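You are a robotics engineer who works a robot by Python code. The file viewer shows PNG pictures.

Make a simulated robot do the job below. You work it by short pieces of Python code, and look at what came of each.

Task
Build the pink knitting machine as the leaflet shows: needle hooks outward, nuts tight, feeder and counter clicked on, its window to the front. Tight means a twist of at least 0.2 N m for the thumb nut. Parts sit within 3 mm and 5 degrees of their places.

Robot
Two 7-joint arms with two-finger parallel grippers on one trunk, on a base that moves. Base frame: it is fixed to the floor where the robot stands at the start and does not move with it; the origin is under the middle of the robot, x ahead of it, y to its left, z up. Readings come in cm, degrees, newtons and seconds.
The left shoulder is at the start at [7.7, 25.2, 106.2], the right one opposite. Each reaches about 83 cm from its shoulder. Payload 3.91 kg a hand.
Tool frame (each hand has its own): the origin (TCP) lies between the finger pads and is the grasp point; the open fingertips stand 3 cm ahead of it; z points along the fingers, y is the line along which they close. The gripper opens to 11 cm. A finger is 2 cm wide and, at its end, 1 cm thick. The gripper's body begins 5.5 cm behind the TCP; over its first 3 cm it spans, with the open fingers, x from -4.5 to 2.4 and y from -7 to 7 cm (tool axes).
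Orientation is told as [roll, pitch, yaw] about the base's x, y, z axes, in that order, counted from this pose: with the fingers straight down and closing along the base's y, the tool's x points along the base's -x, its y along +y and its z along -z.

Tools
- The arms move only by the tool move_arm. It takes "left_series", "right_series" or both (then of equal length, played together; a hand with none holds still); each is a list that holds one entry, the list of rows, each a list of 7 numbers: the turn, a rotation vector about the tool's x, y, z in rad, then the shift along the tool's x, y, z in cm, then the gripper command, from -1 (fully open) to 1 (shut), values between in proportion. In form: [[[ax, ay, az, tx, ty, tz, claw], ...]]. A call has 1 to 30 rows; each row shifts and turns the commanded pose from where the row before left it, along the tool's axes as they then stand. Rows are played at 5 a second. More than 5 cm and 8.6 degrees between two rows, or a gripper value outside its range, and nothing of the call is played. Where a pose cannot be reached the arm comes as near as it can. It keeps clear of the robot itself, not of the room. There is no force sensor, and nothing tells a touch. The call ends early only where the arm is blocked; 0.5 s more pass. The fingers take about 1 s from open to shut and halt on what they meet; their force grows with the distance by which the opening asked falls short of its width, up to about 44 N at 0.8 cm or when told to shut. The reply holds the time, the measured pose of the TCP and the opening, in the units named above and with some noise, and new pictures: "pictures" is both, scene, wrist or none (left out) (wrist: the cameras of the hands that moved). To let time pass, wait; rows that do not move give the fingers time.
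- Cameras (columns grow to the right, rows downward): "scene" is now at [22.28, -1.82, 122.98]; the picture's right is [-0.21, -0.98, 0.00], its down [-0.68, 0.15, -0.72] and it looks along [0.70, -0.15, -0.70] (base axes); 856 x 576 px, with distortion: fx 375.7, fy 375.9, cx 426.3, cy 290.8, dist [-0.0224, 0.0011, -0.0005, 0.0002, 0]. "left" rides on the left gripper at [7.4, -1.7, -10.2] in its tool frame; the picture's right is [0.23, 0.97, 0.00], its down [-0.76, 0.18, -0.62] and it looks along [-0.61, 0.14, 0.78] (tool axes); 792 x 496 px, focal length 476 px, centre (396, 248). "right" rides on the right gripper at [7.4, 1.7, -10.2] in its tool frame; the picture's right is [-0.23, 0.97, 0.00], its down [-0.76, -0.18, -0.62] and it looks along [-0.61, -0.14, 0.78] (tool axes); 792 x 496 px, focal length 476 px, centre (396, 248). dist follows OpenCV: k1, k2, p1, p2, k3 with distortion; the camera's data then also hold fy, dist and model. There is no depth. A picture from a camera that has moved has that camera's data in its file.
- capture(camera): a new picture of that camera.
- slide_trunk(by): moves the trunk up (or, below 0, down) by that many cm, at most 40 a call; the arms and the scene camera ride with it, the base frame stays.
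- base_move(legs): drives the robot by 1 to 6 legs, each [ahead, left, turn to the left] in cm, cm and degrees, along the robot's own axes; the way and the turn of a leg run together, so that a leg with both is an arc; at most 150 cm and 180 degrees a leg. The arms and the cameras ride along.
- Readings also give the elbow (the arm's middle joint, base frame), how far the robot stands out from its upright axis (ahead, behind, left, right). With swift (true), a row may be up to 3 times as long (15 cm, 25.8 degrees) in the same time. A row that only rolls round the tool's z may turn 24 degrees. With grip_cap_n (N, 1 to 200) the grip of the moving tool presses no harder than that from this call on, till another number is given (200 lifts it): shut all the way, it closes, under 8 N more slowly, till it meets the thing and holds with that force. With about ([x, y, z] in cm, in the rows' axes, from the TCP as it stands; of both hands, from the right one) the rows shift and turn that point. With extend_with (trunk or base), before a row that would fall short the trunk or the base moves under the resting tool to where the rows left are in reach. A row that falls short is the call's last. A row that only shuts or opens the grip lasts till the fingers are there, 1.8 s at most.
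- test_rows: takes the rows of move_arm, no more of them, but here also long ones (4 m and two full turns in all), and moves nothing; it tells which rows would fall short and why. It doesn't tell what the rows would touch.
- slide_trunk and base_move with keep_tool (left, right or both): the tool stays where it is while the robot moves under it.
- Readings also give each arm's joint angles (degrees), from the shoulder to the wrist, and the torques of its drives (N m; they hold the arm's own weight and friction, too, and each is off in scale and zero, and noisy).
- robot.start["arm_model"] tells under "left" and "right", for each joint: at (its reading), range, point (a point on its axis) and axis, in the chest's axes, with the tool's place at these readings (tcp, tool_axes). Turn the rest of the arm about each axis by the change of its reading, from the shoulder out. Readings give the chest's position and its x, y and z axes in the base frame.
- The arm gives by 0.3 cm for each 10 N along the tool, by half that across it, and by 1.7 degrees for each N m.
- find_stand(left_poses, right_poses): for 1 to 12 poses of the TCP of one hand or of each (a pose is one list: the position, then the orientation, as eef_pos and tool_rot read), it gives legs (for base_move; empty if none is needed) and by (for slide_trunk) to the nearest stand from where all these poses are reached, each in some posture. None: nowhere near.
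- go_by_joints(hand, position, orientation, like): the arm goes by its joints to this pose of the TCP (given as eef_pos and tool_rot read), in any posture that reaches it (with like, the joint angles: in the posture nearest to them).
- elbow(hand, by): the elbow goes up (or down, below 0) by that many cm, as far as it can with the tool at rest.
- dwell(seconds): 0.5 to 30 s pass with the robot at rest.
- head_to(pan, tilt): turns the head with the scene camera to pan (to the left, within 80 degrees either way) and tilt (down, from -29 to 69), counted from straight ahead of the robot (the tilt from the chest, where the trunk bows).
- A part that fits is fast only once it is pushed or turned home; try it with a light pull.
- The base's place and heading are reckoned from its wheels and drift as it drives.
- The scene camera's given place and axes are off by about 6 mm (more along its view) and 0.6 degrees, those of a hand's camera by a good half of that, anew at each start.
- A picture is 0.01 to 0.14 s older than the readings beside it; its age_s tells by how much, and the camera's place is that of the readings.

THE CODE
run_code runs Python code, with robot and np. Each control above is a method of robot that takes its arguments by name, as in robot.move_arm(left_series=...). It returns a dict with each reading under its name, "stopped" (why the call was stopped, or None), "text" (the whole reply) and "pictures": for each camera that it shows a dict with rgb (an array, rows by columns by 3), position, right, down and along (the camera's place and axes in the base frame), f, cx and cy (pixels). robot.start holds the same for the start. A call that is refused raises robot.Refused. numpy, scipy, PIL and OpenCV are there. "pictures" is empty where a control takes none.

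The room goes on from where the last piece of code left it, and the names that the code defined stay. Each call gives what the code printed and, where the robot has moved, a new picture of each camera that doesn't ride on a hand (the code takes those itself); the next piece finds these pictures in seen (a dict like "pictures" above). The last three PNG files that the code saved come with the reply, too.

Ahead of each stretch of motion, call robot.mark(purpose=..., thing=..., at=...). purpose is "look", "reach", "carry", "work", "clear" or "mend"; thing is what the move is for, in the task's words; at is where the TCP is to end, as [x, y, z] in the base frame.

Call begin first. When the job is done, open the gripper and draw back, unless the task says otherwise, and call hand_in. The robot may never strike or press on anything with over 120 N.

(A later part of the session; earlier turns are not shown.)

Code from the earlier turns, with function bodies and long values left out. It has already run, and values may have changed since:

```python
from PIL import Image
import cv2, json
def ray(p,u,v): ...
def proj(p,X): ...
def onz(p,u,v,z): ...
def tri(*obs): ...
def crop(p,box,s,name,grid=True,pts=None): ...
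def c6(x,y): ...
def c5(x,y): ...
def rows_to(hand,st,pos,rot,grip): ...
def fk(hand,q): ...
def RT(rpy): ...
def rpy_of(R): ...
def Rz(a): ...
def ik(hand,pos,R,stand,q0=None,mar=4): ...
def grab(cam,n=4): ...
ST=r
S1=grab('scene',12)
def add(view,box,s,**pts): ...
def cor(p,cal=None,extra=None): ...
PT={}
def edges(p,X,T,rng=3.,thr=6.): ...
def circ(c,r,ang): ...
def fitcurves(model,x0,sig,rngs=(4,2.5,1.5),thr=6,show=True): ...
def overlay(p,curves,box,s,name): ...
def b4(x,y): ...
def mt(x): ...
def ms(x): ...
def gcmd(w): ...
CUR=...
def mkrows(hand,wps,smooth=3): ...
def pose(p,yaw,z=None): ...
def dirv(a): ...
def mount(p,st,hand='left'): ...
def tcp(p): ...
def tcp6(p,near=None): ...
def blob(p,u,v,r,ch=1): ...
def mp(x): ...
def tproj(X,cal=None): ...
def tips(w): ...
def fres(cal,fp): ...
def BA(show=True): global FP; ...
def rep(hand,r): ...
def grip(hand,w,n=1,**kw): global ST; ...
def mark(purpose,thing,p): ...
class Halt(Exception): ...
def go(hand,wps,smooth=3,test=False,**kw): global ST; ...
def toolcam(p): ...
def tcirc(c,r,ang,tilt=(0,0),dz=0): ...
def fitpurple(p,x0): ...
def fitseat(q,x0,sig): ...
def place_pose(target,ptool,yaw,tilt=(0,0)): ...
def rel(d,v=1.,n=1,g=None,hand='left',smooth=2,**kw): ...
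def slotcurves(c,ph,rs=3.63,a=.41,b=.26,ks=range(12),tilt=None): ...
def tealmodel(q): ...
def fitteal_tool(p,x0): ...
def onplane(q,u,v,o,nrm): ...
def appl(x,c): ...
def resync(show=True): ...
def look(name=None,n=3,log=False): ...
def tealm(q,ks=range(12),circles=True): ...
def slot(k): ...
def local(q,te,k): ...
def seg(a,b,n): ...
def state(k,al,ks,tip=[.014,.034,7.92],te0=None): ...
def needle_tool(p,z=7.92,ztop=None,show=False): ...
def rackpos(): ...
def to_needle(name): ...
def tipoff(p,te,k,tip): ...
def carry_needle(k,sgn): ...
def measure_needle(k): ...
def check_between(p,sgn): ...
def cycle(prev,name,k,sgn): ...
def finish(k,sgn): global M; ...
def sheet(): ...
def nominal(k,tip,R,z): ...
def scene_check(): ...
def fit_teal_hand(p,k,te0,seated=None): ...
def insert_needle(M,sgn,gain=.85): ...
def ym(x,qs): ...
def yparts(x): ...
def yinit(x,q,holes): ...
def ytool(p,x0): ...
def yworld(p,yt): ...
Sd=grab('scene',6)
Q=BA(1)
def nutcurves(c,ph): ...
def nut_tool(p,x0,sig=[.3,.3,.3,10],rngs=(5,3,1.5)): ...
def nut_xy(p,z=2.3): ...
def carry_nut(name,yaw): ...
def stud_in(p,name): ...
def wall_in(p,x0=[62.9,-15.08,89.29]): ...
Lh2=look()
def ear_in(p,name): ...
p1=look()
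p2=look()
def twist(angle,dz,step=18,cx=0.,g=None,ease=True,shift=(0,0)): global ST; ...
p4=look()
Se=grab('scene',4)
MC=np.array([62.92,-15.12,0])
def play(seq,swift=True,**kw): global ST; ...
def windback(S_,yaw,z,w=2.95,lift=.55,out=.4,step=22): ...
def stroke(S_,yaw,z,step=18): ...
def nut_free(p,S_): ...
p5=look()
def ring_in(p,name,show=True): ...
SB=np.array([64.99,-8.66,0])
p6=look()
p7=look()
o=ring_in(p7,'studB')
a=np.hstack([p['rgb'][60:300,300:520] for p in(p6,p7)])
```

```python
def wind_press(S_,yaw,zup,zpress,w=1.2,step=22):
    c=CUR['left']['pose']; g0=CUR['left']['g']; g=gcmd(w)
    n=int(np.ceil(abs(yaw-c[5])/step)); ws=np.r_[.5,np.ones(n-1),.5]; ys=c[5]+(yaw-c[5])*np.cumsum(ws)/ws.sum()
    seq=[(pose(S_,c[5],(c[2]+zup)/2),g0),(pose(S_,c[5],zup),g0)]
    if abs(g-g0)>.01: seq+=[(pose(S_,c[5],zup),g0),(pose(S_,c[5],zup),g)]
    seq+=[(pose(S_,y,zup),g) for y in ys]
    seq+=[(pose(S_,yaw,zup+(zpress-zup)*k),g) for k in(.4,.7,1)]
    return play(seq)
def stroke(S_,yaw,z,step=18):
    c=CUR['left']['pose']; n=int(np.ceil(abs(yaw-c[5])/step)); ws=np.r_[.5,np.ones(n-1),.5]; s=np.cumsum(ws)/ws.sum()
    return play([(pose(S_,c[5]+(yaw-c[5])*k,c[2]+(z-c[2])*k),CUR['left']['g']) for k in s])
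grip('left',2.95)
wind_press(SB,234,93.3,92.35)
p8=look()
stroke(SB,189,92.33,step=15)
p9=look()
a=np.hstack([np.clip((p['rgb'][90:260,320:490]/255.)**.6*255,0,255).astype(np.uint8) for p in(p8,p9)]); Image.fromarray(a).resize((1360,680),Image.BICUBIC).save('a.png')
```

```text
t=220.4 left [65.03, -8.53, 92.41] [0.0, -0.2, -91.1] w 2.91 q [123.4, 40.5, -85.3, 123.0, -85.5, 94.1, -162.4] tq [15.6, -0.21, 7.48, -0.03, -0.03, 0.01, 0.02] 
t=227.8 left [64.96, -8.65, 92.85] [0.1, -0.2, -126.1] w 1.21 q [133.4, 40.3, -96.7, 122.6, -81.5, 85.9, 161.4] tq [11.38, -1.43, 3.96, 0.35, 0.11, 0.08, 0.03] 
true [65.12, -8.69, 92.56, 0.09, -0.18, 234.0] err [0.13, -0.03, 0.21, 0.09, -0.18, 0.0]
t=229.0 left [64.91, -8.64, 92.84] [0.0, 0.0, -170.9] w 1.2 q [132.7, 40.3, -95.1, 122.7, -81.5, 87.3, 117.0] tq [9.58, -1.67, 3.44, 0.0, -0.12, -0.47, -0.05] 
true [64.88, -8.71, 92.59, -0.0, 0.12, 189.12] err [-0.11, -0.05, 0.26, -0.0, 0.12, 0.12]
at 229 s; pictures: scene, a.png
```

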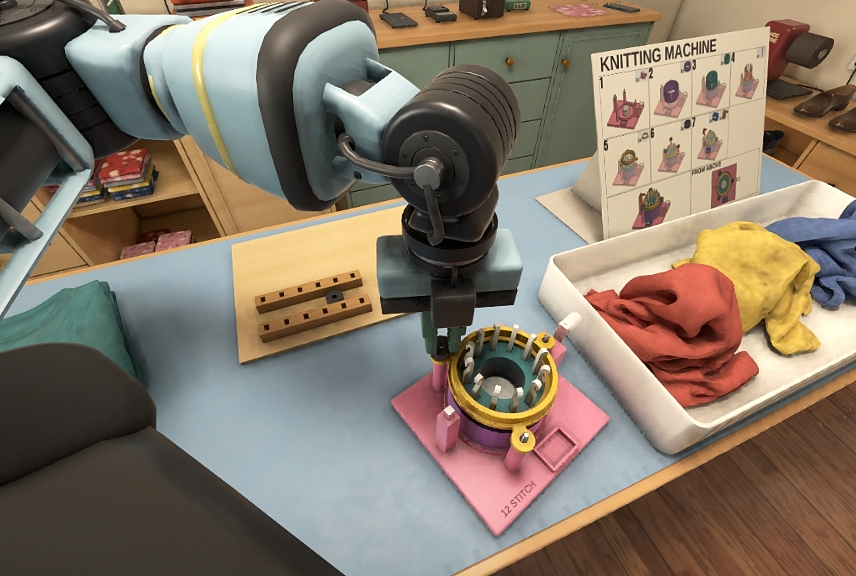

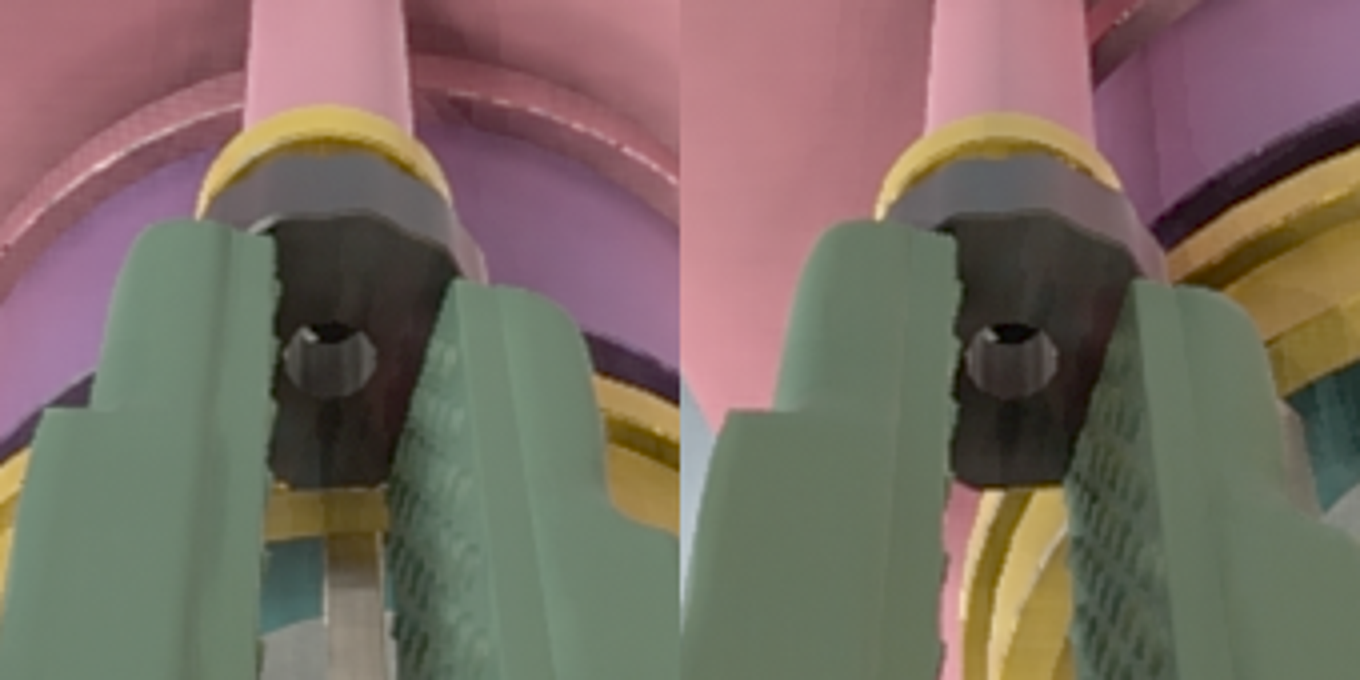

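```python
def show(ps,name='a.png',s=3):
    a=np.hstack([np.clip((p['rgb'][90:260,320:490]/255.)**.6*255,0,255).astype(np.uint8) for p in ps]); Image.fromarray(a).resize((a.shape[1]*s,a.shape[0]*s),Image.BICUBIC).save(name)
stroke(SB,-91,92.26,step=20)
p10=look()
print(ST['left_joint torques'])
wind_press(SB,234,93.1,92.26)
p11=look()
stroke(SB,-91,92.16,step=20)
p12=look()
show([p10,p11,p12])
```

```text
t=232.4 left [64.91, -8.49, 92.69] [0.0, 0.0, -91.1] w 1.2 q [124.0, 40.6, -86.6, 122.8, -85.2, 93.3, -162.7] tq [11.13, -0.99, 4.06, -0.52, -0.25, -0.74, -0.05] 
true [65.05, -8.57, 92.54, 0.11, -0.01, -91.13] err [0.06, 0.09, 0.28, 0.11, -0.01, -0.13]
[11.13, -0.99, 4.06, -0.52, -0.25, -0.74, -0.05]
t=236.8 left [65.06, -8.72, 92.67] [0.5, 0.1, -126.1] w 1.18 q [128.8, 40.5, -93.7, 122.6, -84.3, 87.8, 161.7] tq [11.38, -0.34, 4.72, 0.68, 0.26, 0.02, -0.04] 
true [64.99, -8.71, 92.53, 0.33, -0.03, 233.95] err [-0.0, -0.05, 0.27, 0.33, -0.03, -0.05]
t=240.8 left [64.96, -8.6, 92.64] [0.1, -0.3, -90.8] w 1.19 q [122.3, 40.6, -86.5, 122.8, -86.6, 92.9, -162.6] tq [12.26, -0.55, 5.4, 0.02, -0.34, -0.1, -0.07] 
true [65.01, -8.5, 92.51, 0.04, -0.4, -90.93] err [0.02, 0.16, 0.35, 0.04, -0.4, 0.07]
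at 241 s; pictures: scene, a.png
```

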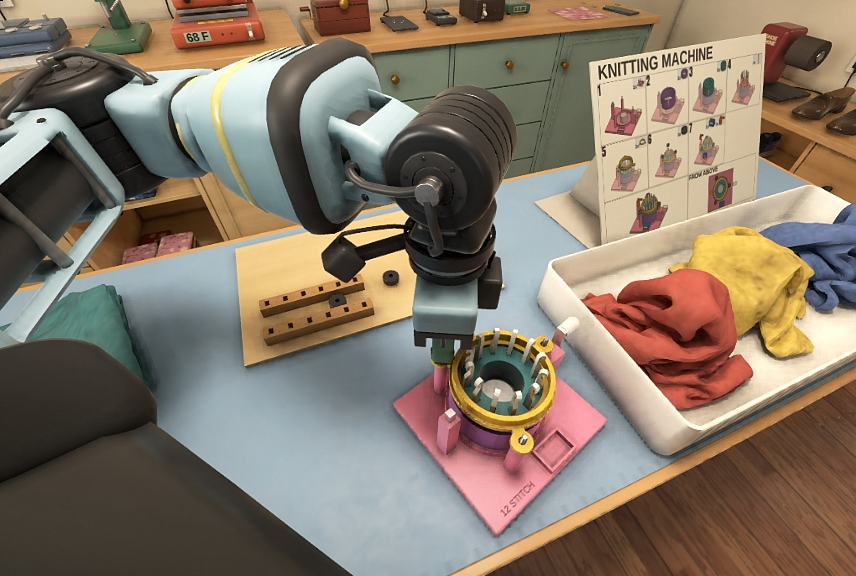

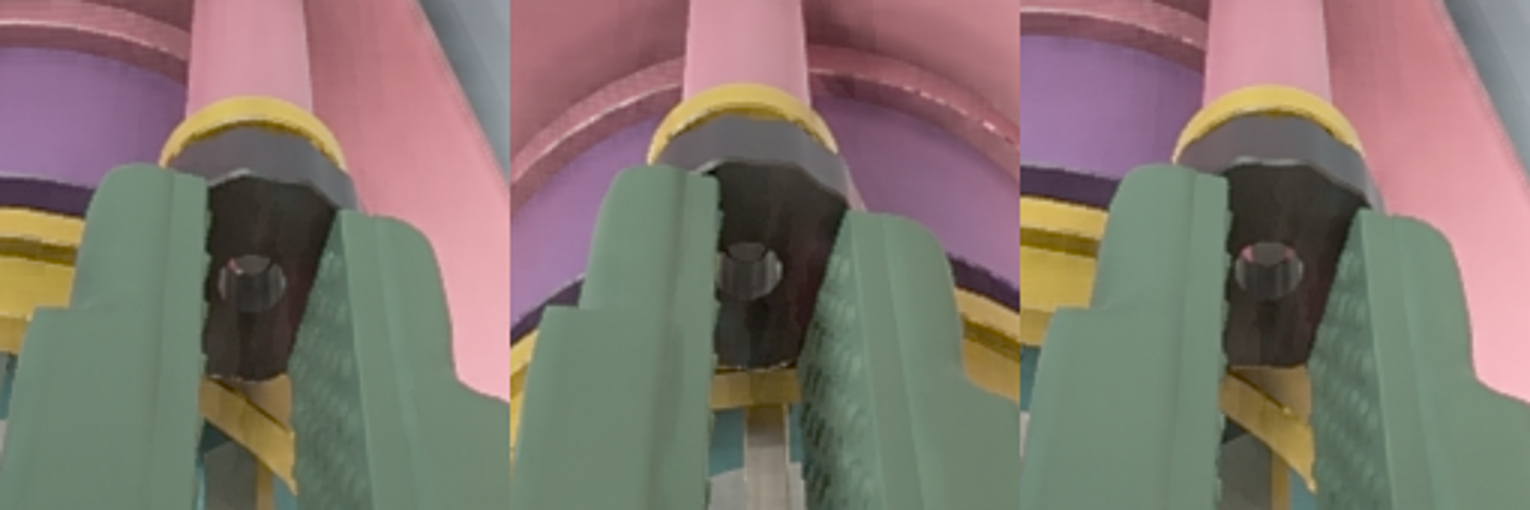

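```python
def nut_h(p,ztop=None):
    q=toolcam(p); g=np.clip((p['rgb']/255.)**.6*255,0,255).astype(np.uint8); q['rgb']=g; q.pop('sm',None)
    z=2.89 if ztop is None else ztop
    best=None
    for x0 in(-.15,0,.15):
        h=fitcurves(lambda x:[(q,*circ([x[0],x[1],z],.325,np.arange(0,360,15.)))],[x0,0],[.3,.3],rngs=(4,2,1.5),thr=2,show=False)
        X,T=circ([h[0],h[1],z],.325,np.arange(0,360,15.)); e_,nn,ok=edges(q,X,T,1.5,2); sc=(ok&(np.linalg.norm(e_-proj(q,X),axis=1)<.6)).sum()
        if best is None or sc>best[0]: best=(sc,h)
    h=best[1]
    e=fitcurves(lambda x:[(q,*circ([h[0],h[1]+x[1],z+x[0]],1.07,np.arange(-45,46,4.))),(q,*circ([h[0],h[1]+x[1],z+x[0]+.5],1.07,np.arange(-50,51,4.)))],[1.55,0],[.3,.1],rngs=(3,2,1.5),thr=4,show=False)
    an=np.arange(-60,61,2.); 
    def cost(ph):
        X,T=nutcurves([h[0],h[1],z],ph); k=(X[:,0]-h[0])>.85; e_,nn,ok=edges(q,X[k],T[k],2,2); return np.minimum(np.linalg.norm(e_-proj(q,X[k]),axis=1),1.5)[ok].std() if ok.sum()>4 else 9
    ph=min(np.arange(0,30,1.),key=cost)
    print('hole',h.round(3),best[0],'nut top over ear',e.round(3),'phase',ph); return h,e
for p,z in((p2,2.55),(p6,2.4),(p8,None),(p11,None),(p4,2.55),(p7,2.45),(p10,None),(p12,None)): nut_h(p,z)
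print(ST['trunk travel left (down, up)'],ST['chest position'])
```

```text
hole [-0.035 -0.006] 15 nut top over ear [1.536 0.121] phase 13.0
hole [ 0.118 -0.012] 13 nut top over ear [ 1.8   -0.023] phase 5.0
hole [ 0.065 -0.022] 13 nut top over ear [ 1.795 -0.042] phase 0.0
hole [ 0.036 -0.121] 17 nut top over ear [ 1.689 -0.054] phase 26.0
hole [-0.031  0.006] 14 nut top over ear [1.796 0.024] phase 13.0
hole [ 0.121 -0.006] 12 nut top over ear [1.67  0.018] phase 0.0
hole [-0.077  0.057] 13 nut top over ear [1.729 0.008] phase 15.0
hole [ 0.062 -0.013] 12 nut top over ear [1.656 0.027] phase 4.0
[-35.1, 16.3] [26.11, -5.86, 109.72]
at 241 s; pictures: none, as the robot has not moved
```

```python
p12b=grab('left',10)
def holes(ps,name='a.png'):
    rows=[]
    for p in ps:
        a=np.clip((p['rgb'][135:225,360:450]/255.)**.5*330-30,0,255).astype(np.uint8); rows.append(np.array(Image.fromarray(a).resize((450,450),Image.BICUBIC)))
    while len(rows)%3: rows.append(rows[0]*0)
    Image.fromarray(np.vstack([np.hstack(rows[i:i+3]) for i in range(0,len(rows),3)])).save(name)
holes([p2,p4,p6,p7,p8,p9,p10,p11,p12b])
```

```text
at 241 s; pictures: a.png
```

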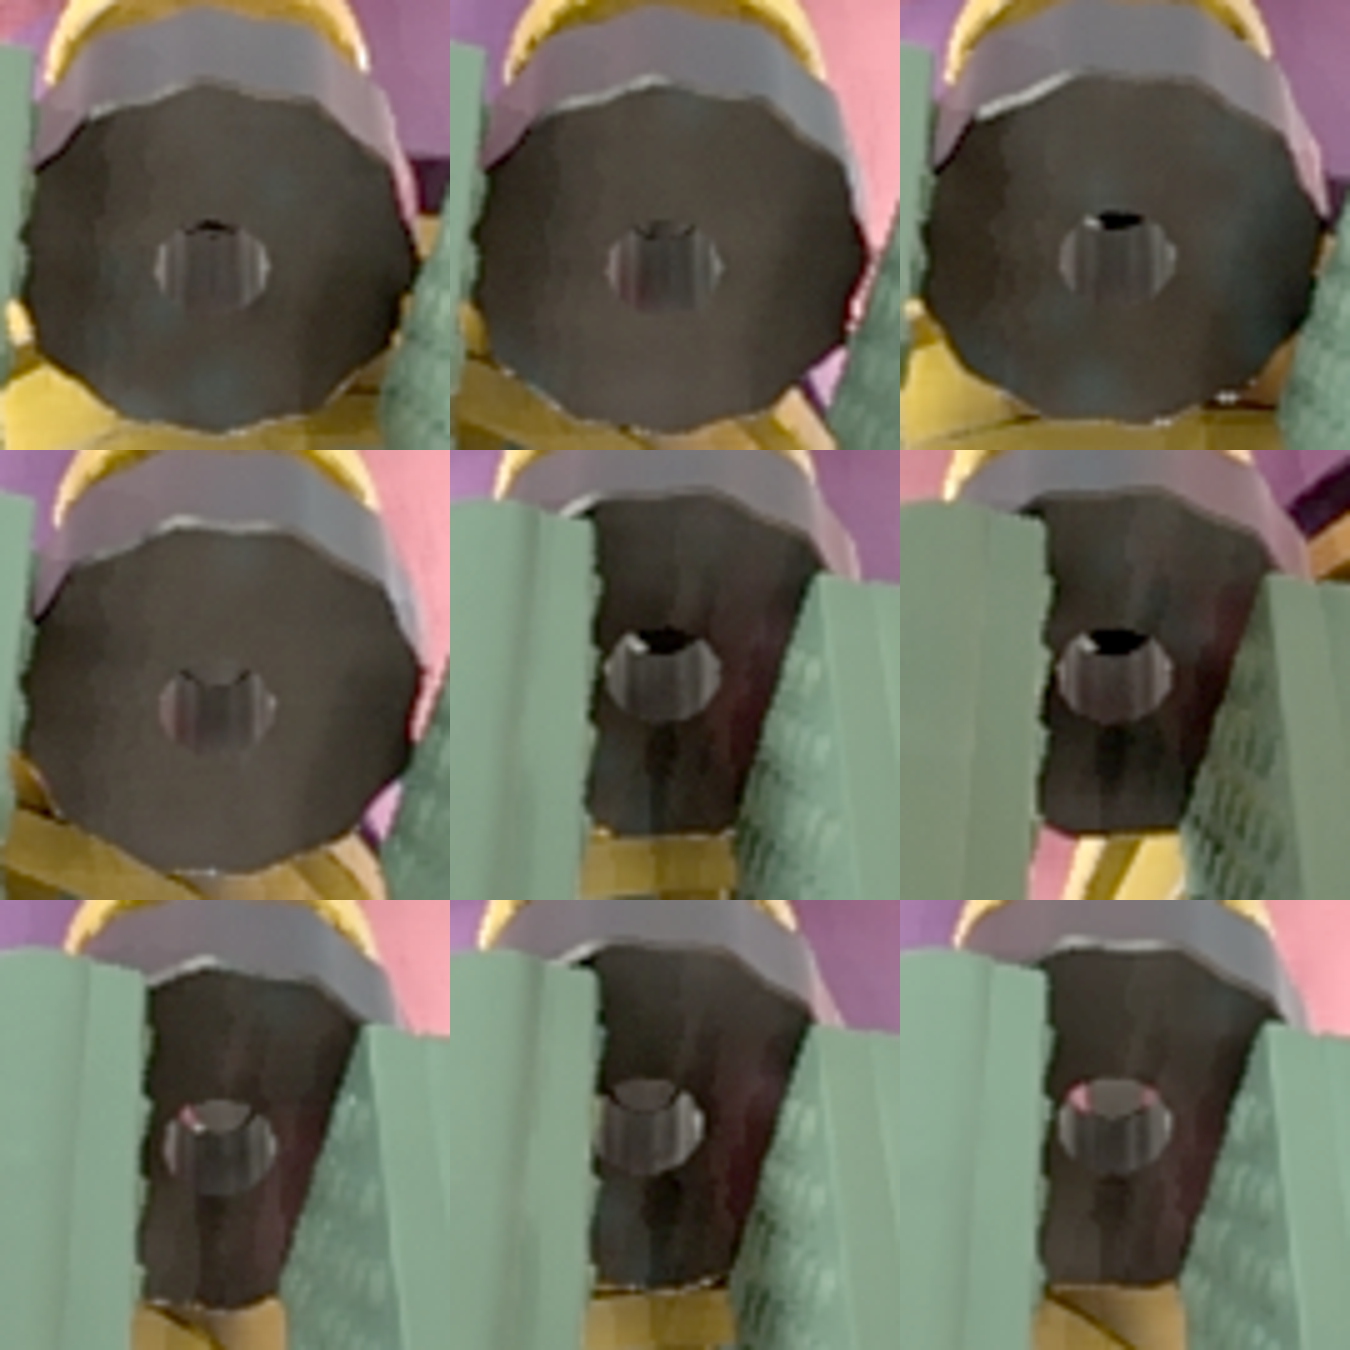

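```python
wind_press(SB,234,93.05,92.18)
p13=look()
stroke(SB,-91,92.09,step=20)
p14=look()
holes([p12b,p13,p14])
```

```text
t=245.4 left [64.96, -8.57, 92.64] [0.2, 0.1, -126.2] w 1.23 q [128.5, 40.4, -94.3, 122.6, -84.5, 87.5, 161.7] tq [12.14, -2.01, 4.74, -0.56, -0.29, -0.73, 0.05] 
true [64.96, -8.67, 92.55, 0.23, 0.04, 233.79] err [-0.03, -0.01, 0.37, 0.23, 0.04, -0.21]
t=249.4 left [64.92, -8.67, 92.52] [0.0, -0.1, -90.9] w 1.2 q [122.4, 40.5, -88.1, 122.6, -86.9, 91.8, -162.7] tq [11.01, -0.24, 4.45, 0.47, -0.13, -0.3, -0.09] 
true [64.98, -8.59, 92.45, 0.01, -0.09, -90.88] err [-0.01, 0.07, 0.36, 0.01, -0.09, 0.12]
at 249 s; pictures: scene, a.png
```

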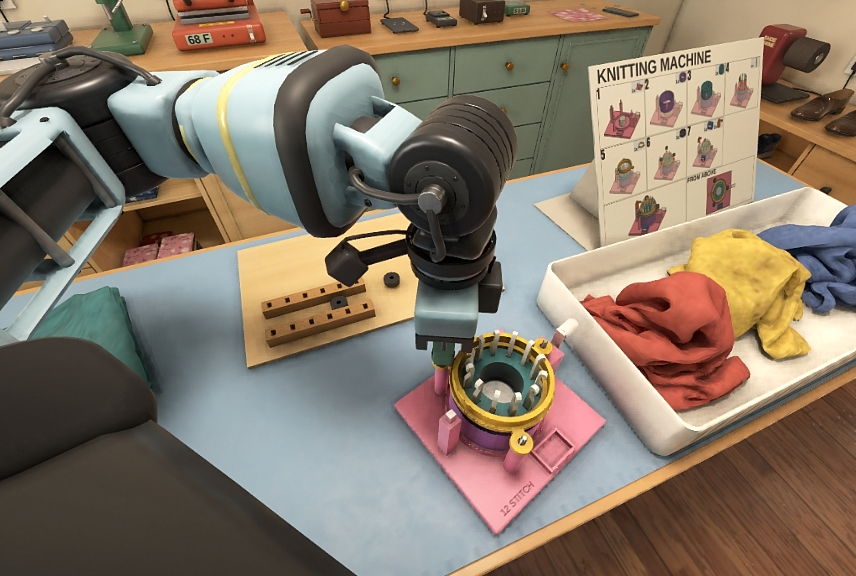

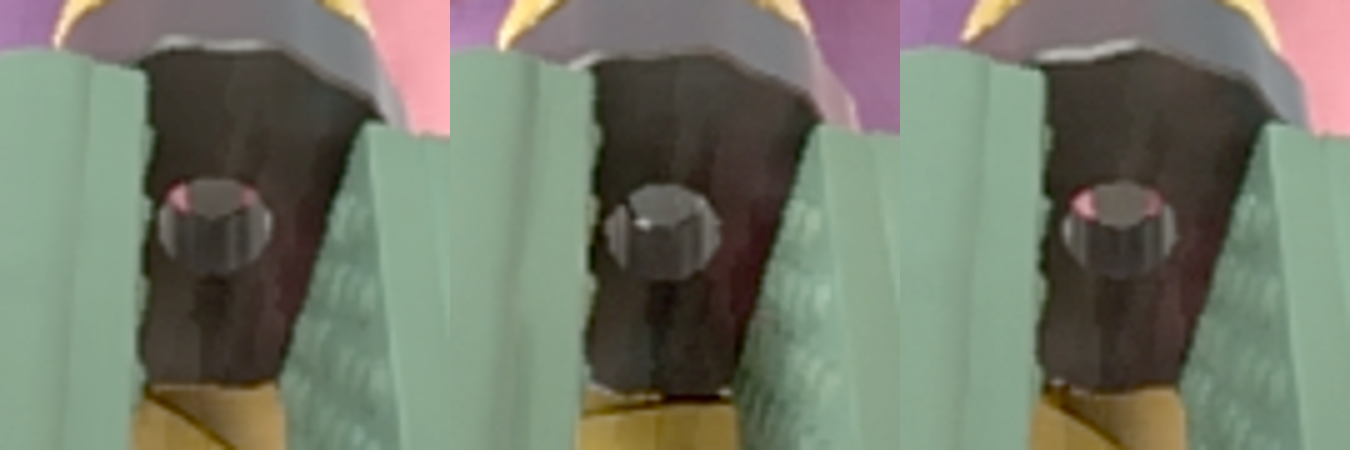

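```python
stroke(SB,-98,92.09,step=4)
p15=look()
holes([p14,p15])
```

```text
t=250.3 left [64.9, -8.71, 92.52] [0.0, -0.1, -97.9] w 1.2 q [122.1, 40.5, -87.8, 122.5, -87.0, 92.0, -169.8] tq [10.6, -0.4, 3.83, -0.29, -0.43, -0.12, -0.16] 
true [64.96, -8.73, 92.43, -0.01, -0.05, -97.84] err [-0.03, -0.07, 0.34, -0.01, -0.05, 0.16]
at 250 s; pictures: scene, a.png
```

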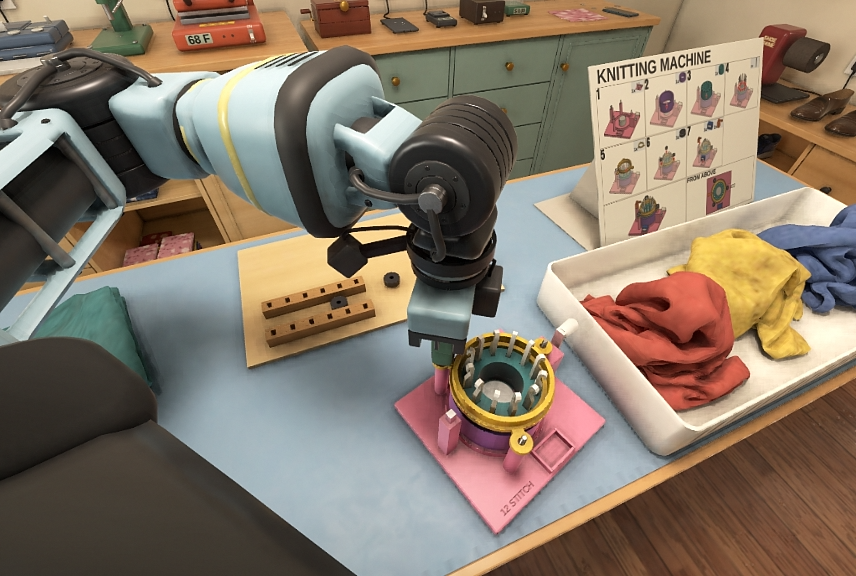

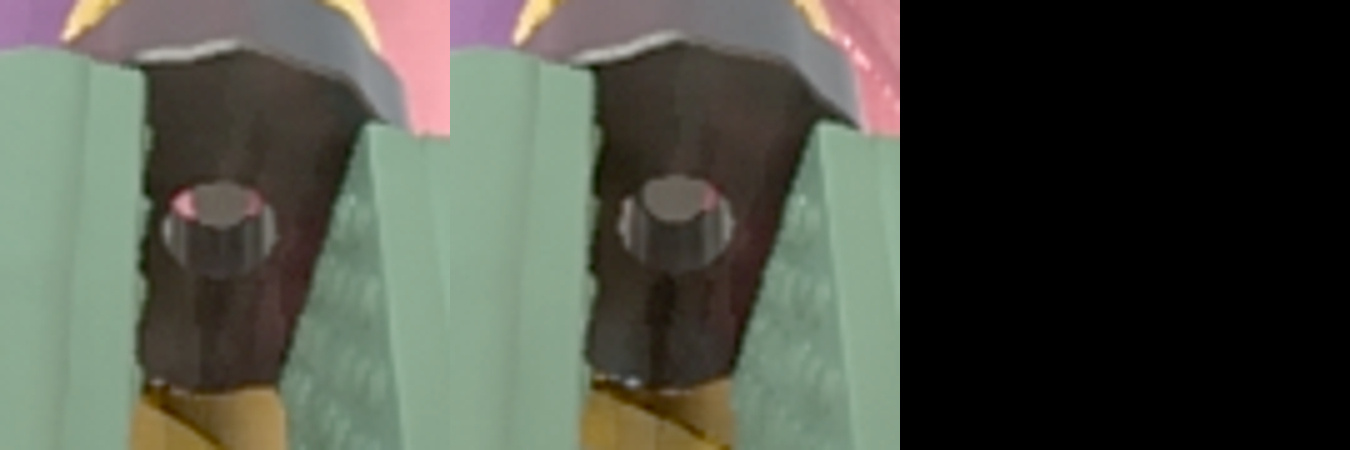

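```python
def wind_grip(S_,yaw,zup,zgrip,w=3.1,step=22):
    c=CUR['left']['pose']; g0=CUR['left']['g']; g=gcmd(w)
    n=max(2,int(np.ceil(abs(yaw-c[5])/step))); ws=np.r_[.5,np.ones(n-1),.5]; ys=c[5]+(yaw-c[5])*np.cumsum(ws)/ws.sum()
    seq=[(pose(S_,c[5],(c[2]+zup)/2),g0),(pose(S_,c[5],zup),g0)]
    seq+=[(pose(S_,y,zup),g0) for y in ys[:-1]]+[(pose(S_,yaw,zup),(g0+g)/2),(pose(S_,yaw,zup),g),(pose(S_,yaw,zup),g)]
    seq+=[(pose(S_,yaw,zup+(zgrip-zup)*k),g) for k in(.25,.55,.85,1)]
    return play(seq)
wind_grip(SB,83,93.1,91.75)
p16=look(); t0=ST['left_joint torques'][6]
x,pts=nut_tool(p16,[0,0,2.15,15]); crop(p16,(300,60,520,300),4,'a.png',pts=pts)
assert abs(tcp6(p16)[2]-91.7)<.25
grip('left',0,grip_cap_n=30)
def tighten(S_,d):
    c=CUR['left']['pose']; n=max(1,int(round(d/2.5)))
    r=play([(pose(c,c[5]-d*(i+1)/n),1.) for i in range(n)],swift=False); p=grab('left',1)
    print('   j7',r['left_joint torques'][6],'yaw lag',round(tcp6(p)[5]-CUR['left']['pose'][5],2)); return r['left_joint torques'][6],p
tq,p=tighten(SB,3)
if tq>-.28: tq,p=tighten(SB,3)
```

```text
t=254.1 left [64.93, -8.63, 91.78] [0.1, 0.0, 82.8] w 3.16 q [123.5, 40.4, -92.1, 122.5, -87.7, 88.7, 10.8] tq [15.7, -0.49, 7.61, -0.15, -0.07, -0.06, -0.01] 
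true [65.07, -8.75, 91.55, -0.01, -0.04, 82.83] err [0.08, -0.09, -0.2, -0.01, -0.04, -0.17]
[ 0.169 -0.05   1.79  16.603] n [46, 24] med 0.19
t=254.9 left [64.92, -8.64, 91.78] [0.1, 0.0, 82.7] w 2.4 q [123.5, 40.4, -92.1, 122.5, -87.6, 88.7, 10.8] tq [16.0, -0.47, 7.49, -0.06, -0.17, 0.16, 0.04] 
t=255.4 left [64.92, -8.64, 91.78] [0.0, -0.1, 80.3] w 2.4 q [123.4, 40.4, -92.0, 122.5, -87.6, 88.8, 8.5] tq [15.42, 0.01, 7.97, 0.19, -0.11, -0.03, -0.26] 
   j7 -0.26 yaw lag 0.39
t=256.0 left [64.92, -8.64, 91.78] [0.0, 0.0, 77.1] w 2.4 q [123.3, 40.4, -91.9, 122.5, -87.7, 88.9, 5.2] tq [15.34, 0.15, 8.0, -0.02, -0.02, -0.08, -0.26] 
   j7 -0.26 yaw lag 0.14
at 256 s; pictures: scene, a.png
```

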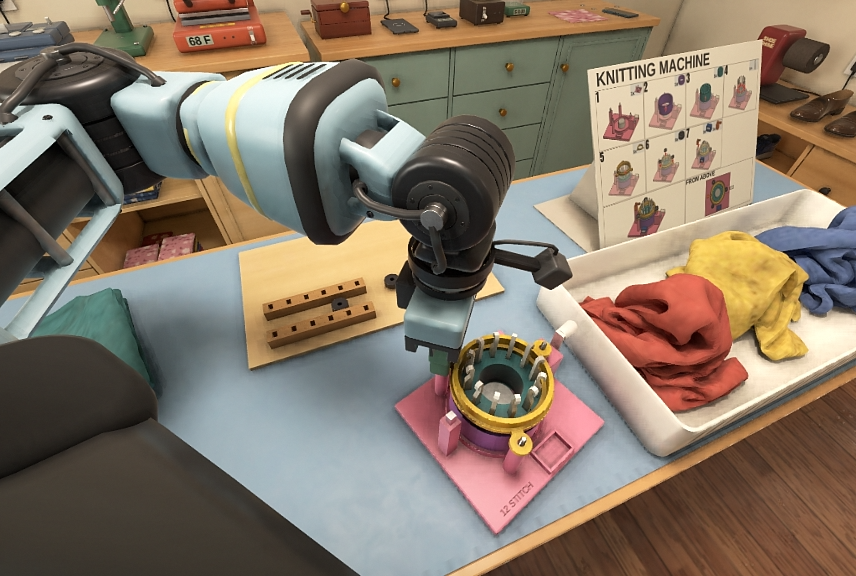

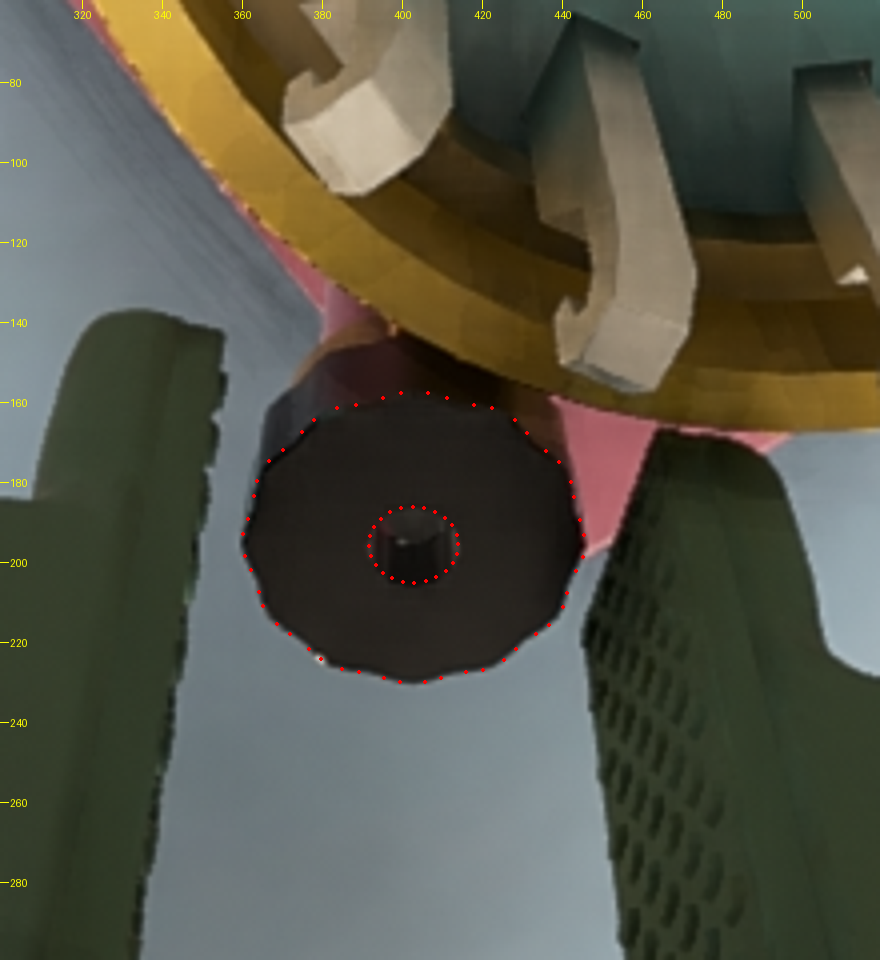

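```python
p17=look(); x,pts=nut_tool(p17,x); crop(p17,(300,60,520,300),4,'a.png',pts=pts)
Sf=grab('scene',4)
def plate_in(s,x0=None):
    q=cor(s); C4=np.array([PT[k] for k in('cFL','cFR','cBR','cBL')]); c0=C4.mean(0)
    def m(x):
        V=(C4-c0)@Rz(x[2]).T+c0+[x[0],x[1],0]
        return [(q,*seg(V[0]+(V[1]-V[0])*.05,V[0]+(V[1]-V[0])*.95,30)),(q,*seg(V[0]+(V[3]-V[0])*.05,V[0]+(V[3]-V[0])*.95,30)),(q,*seg(V[1]+(V[2]-V[1])*.05,V[1]+(V[2]-V[1])*.35,10)),(q,*seg(V[3]+(V[2]-V[3])*.03,V[3]+(V[2]-V[3])*.2,8))]
    return fitcurves(m,[0,0,0] if x0 is None else x0,[1,1,5],rngs=(4,2,1.5))
for s in(S1,Sd,Se,Sf): plate_in(s)
```

```text
true [64.95, -8.79, 91.56, 0.03, -0.06, 77.14] err [-0.04, -0.13, -0.19, 0.03, -0.06, 0.14]
[ 0.151 -0.054  1.803 16.205] n [39, 22] med 0.24
[-0.096 -0.057  0.04 ] n [30, 30, 10, 8] med 0.32
[-0.097 -0.06  -0.005] n [30, 30, 10, 8] med 0.29
[-0.107 -0.058  0.046] n [30, 30, 10, 8] med 0.32
[-0.112 -0.049  0.104] n [30, 30, 10, 8] med 0.33
at 256 s; pictures: a.png
```

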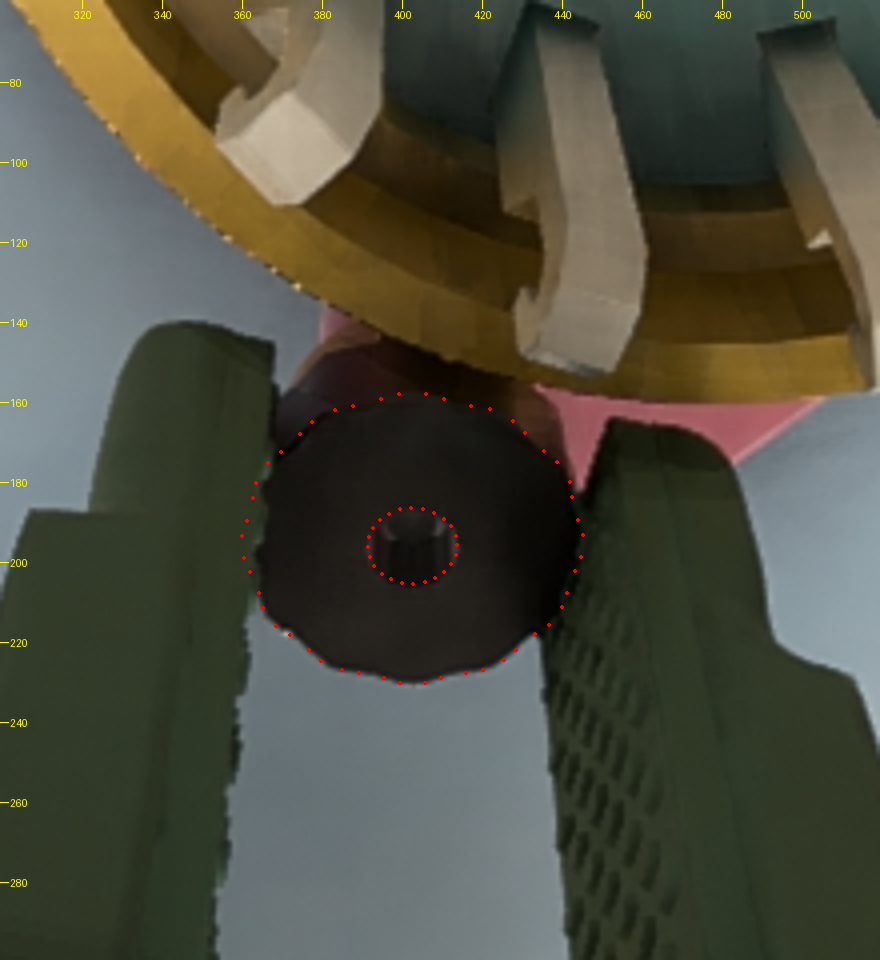

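```python
tq,p=tighten(SB,5)
if tq>-.33: tq,p=tighten(SB,5)
x,pts=nut_tool(p,x)
```

```text
t=256.7 left [64.92, -8.62, 91.78] [0.1, 0.1, 72.5] w 2.4 q [123.0, 40.6, -91.6, 122.6, -87.8, 88.9, 0.4] tq [15.21, 0.89, 7.5, 0.63, -0.02, 0.45, -0.29] 
   j7 -0.29 yaw lag 0.35
t=257.4 left [64.91, -8.61, 91.78] [0.0, 0.3, 67.6] w 2.39 q [122.8, 40.7, -91.4, 122.7, -88.0, 88.9, -4.5] tq [15.26, 0.9, 7.46, 0.56, 0.01, 0.57, -0.26] 
   j7 -0.26 yaw lag 0.48
[ 0.158 -0.049  1.804 15.834] n [42, 22] med 0.21
at 257 s; pictures: scene
```

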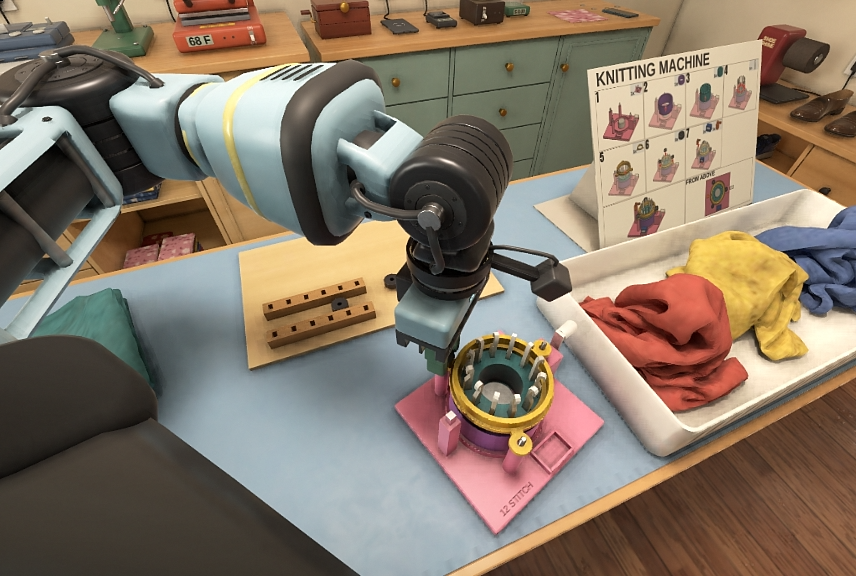

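```python
tq,p=tighten(SB,11)
x,pts=nut_tool(p,x); Sf=grab('scene',4); plate_in(Sf)
crop(p,(300,60,520,300),4,'a.png')
```

```text
t=258.4 left [64.91, -8.61, 91.78] [-0.1, 0.1, 56.3] w 2.39 q [122.4, 40.6, -91.0, 122.6, -88.1, 89.4, -15.5] tq [14.64, -0.62, 6.94, 0.31, -0.15, 0.06, -0.31] 
   j7 -0.31 yaw lag 0.4
[ 0.175 -0.057  1.787 14.465] n [40, 20] med 0.19
[-0.11  -0.046  0.122] n [30, 30, 10, 8] med 0.33
at 258 s; pictures: scene, a.png
```

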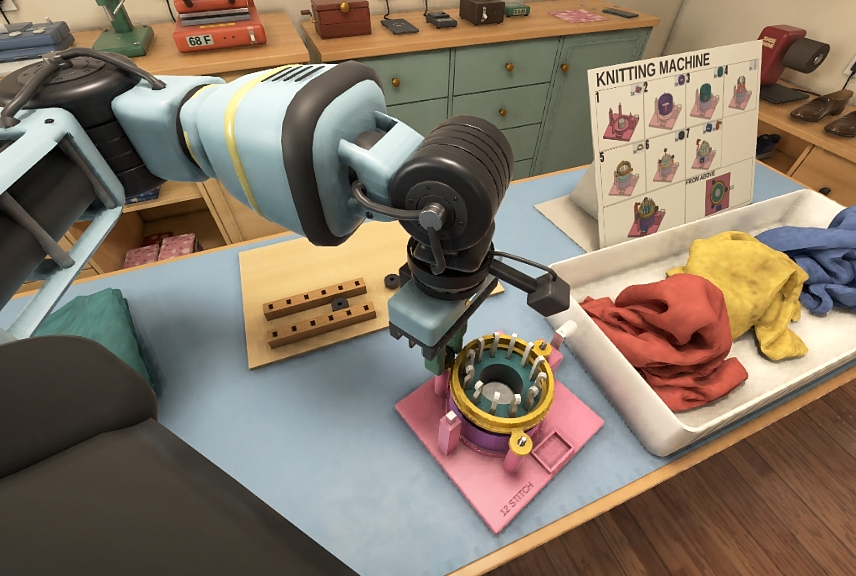

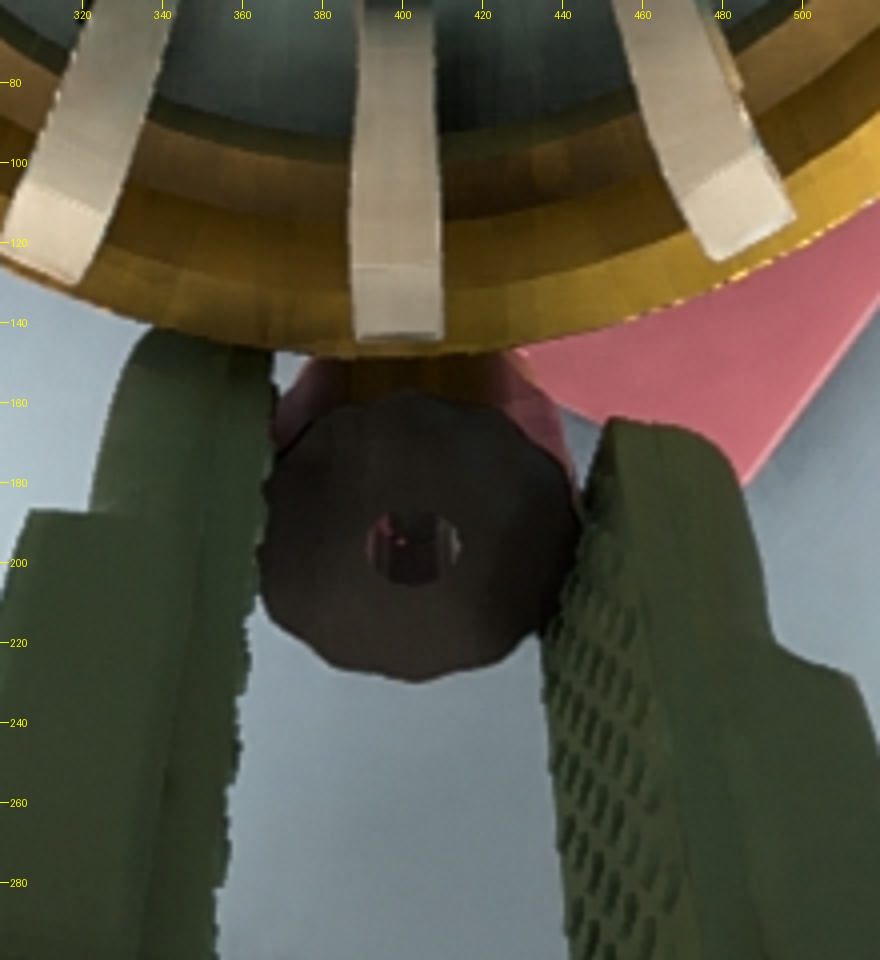

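```python
print('crank top',tri((Q['S1'],566.3,318.5),(Q['R1'],757,137))[0])
def to_nut(name,yaw=204.5,w=3.3):
    c=CUR['left']['pose']; gp=pose(PT[name],yaw,82.2-.4+2.89+ZB); d=gp-c
    mark('reach','thumb nut',gp)
    go('left',[(pose(c,c[5],95.8),None,2.2),(pose(c+d*.3,c[5]+d[5]*.3,96.5),gcmd(w),4.5),(pose(gp,yaw,90),None,4.5),(pose(gp,yaw,86.5),None,1.8),(gp,None,1.)])
    p=look(log=True); x,pts=nut_tool(p,[0,0,2.4,15],[.3,.3,.3,12],rngs=(8,4,2,1.5)); crop(p,(300,60,520,300),4,'a.png',pts=pts); return p,x
ZB=.1
mark('clear','thumb nut',CUR['left']['pose']+[0,0,4,0,0,0])
grip('left',3.05)
p,x=to_nut('nutB'); Sg=grab('scene',4); crop(Sg,(410,300,590,480),6,'b.png')
```

```text
crank top [ 69.68340517 -22.54551504  88.16572992]
t=259.2 left [64.87, -8.5, 91.53] [0.1, 0.0, 55.7] w 3.1 q [122.3, 40.6, -91.0, 122.7, -88.3, 89.3, -16.2] tq [15.34, 0.36, 7.53, 0.17, -0.08, -0.06, -0.03] 
t=265.1 left [82.93, -0.01, 84.54] [-0.1, -0.2, -155.8] w 3.2 q [121.4, 51.6, -98.5, 96.3, -90.4, 81.9, 94.9] tq [17.46, 0.32, 8.34, 0.01, -0.03, 0.05, -0.06] 
true [83.07, -0.09, 84.57, -0.12, -0.32, 204.27] err [0.06, 0.05, -0.22, -0.12, -0.32, -0.23]
[ 0.091  0.043  2.171 14.164] n [48, 24] med 0.22
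at 265 s; pictures: scene, a.png, b.png
```

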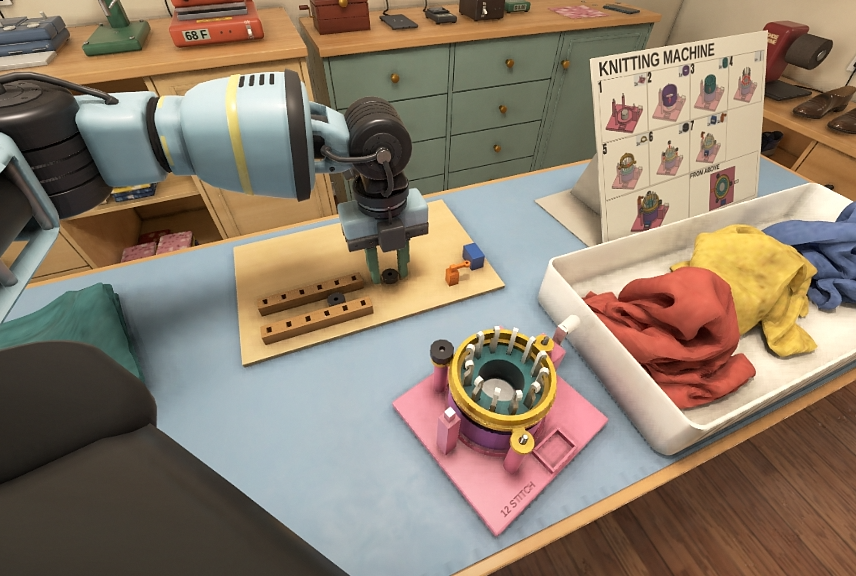

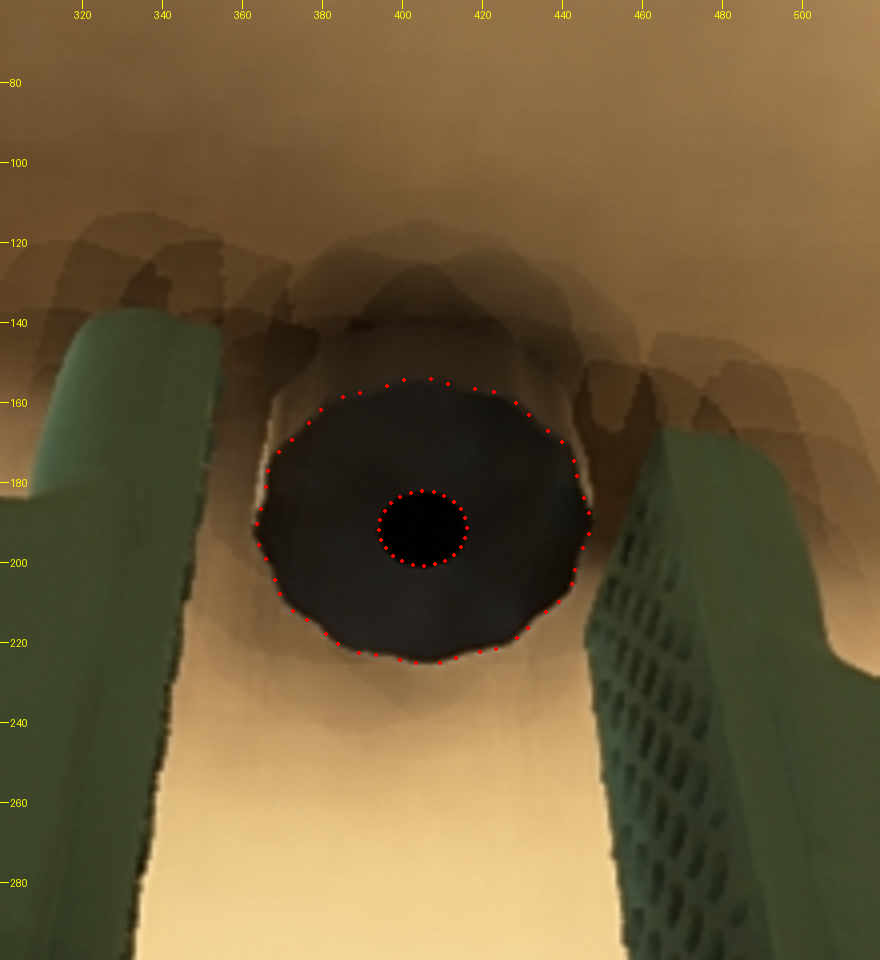

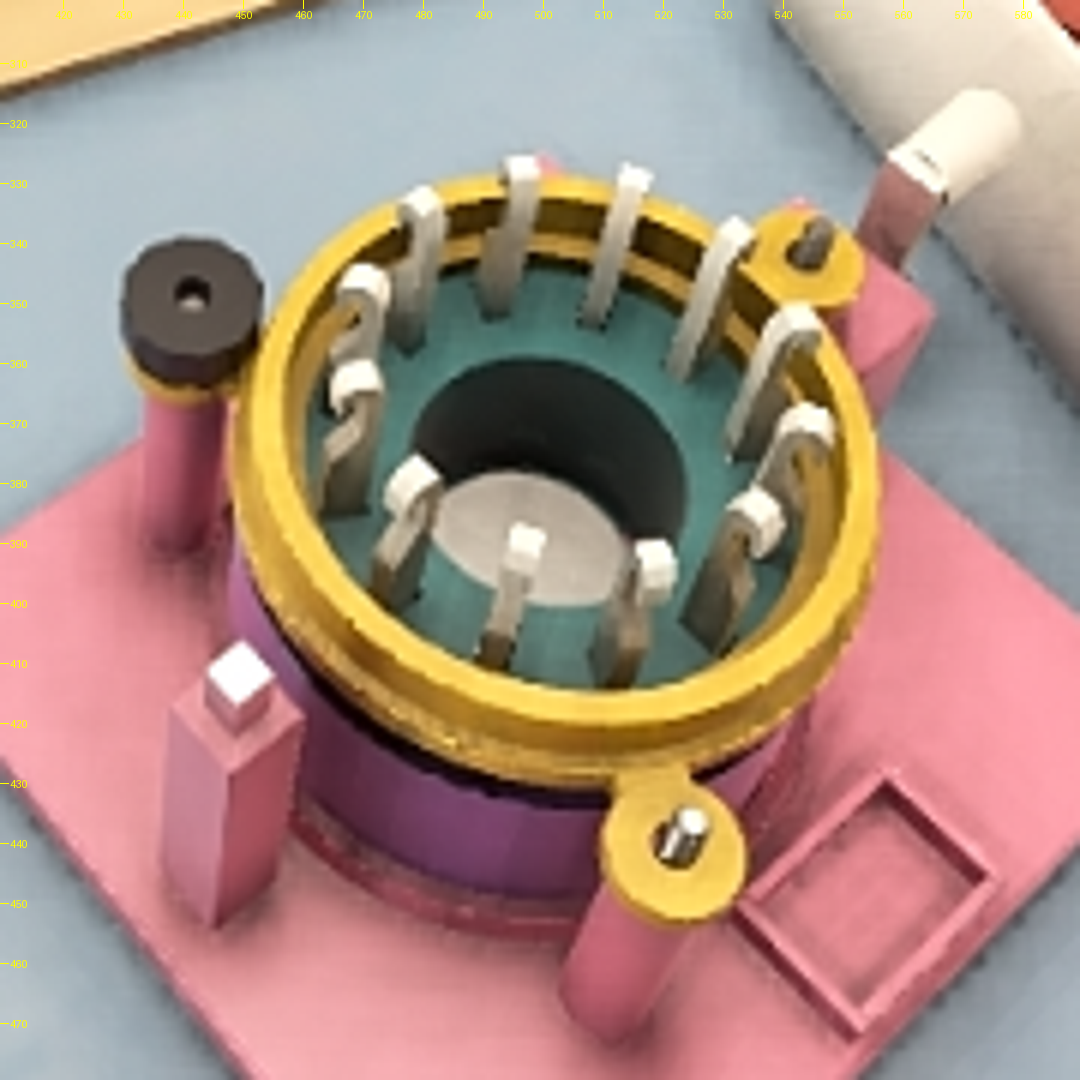

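```python
import inspect
p=look('cur')
print(CUR)
```

```text
true [83.07, -0.09, 84.57, -0.12, -0.32, 204.27] err [0.06, 0.05, -0.22, -0.12, -0.32, -0.23]
{'left': {'pose': array([ 8.30081505e+01, -1.40715343e-01,  8.47900000e+01,  0.00000000e+00,
        0.00000000e+00,  2.04500000e+02]), 'g': 0.4000000000000001}, 'right': {'pose': array([ 45.1 , -39.49, 112.64,   0.  ,   0.  , -26.  ]), 'g': -1.0}}
at 265 s; pictures: none, as the robot has not moved
```

```python
x,pts=nut_tool(p,[0,0,2.4,15],[.3,.3,.3,12],rngs=(8,4,2,1.5)); print(x); crop(p,(300,60,520,300),4,'a.png',pts=pts)
Image.fromarray(p['rgb']).save('b.png')
print(PT['studB'],PT['studR'],PT['studF'])
```

```text
[ 0.097  0.041  2.162 14.101] n [48, 24] med 0.21
[ 0.09708609  0.04132446  2.16192077 14.10101208]
[64.99429299 -8.67032555 88.96097013] [ 67.50637494 -20.12045926  89.00662033] [ 56.28536655 -16.59249893  89.06427728]
at 265 s; pictures: a.png, b.png
```

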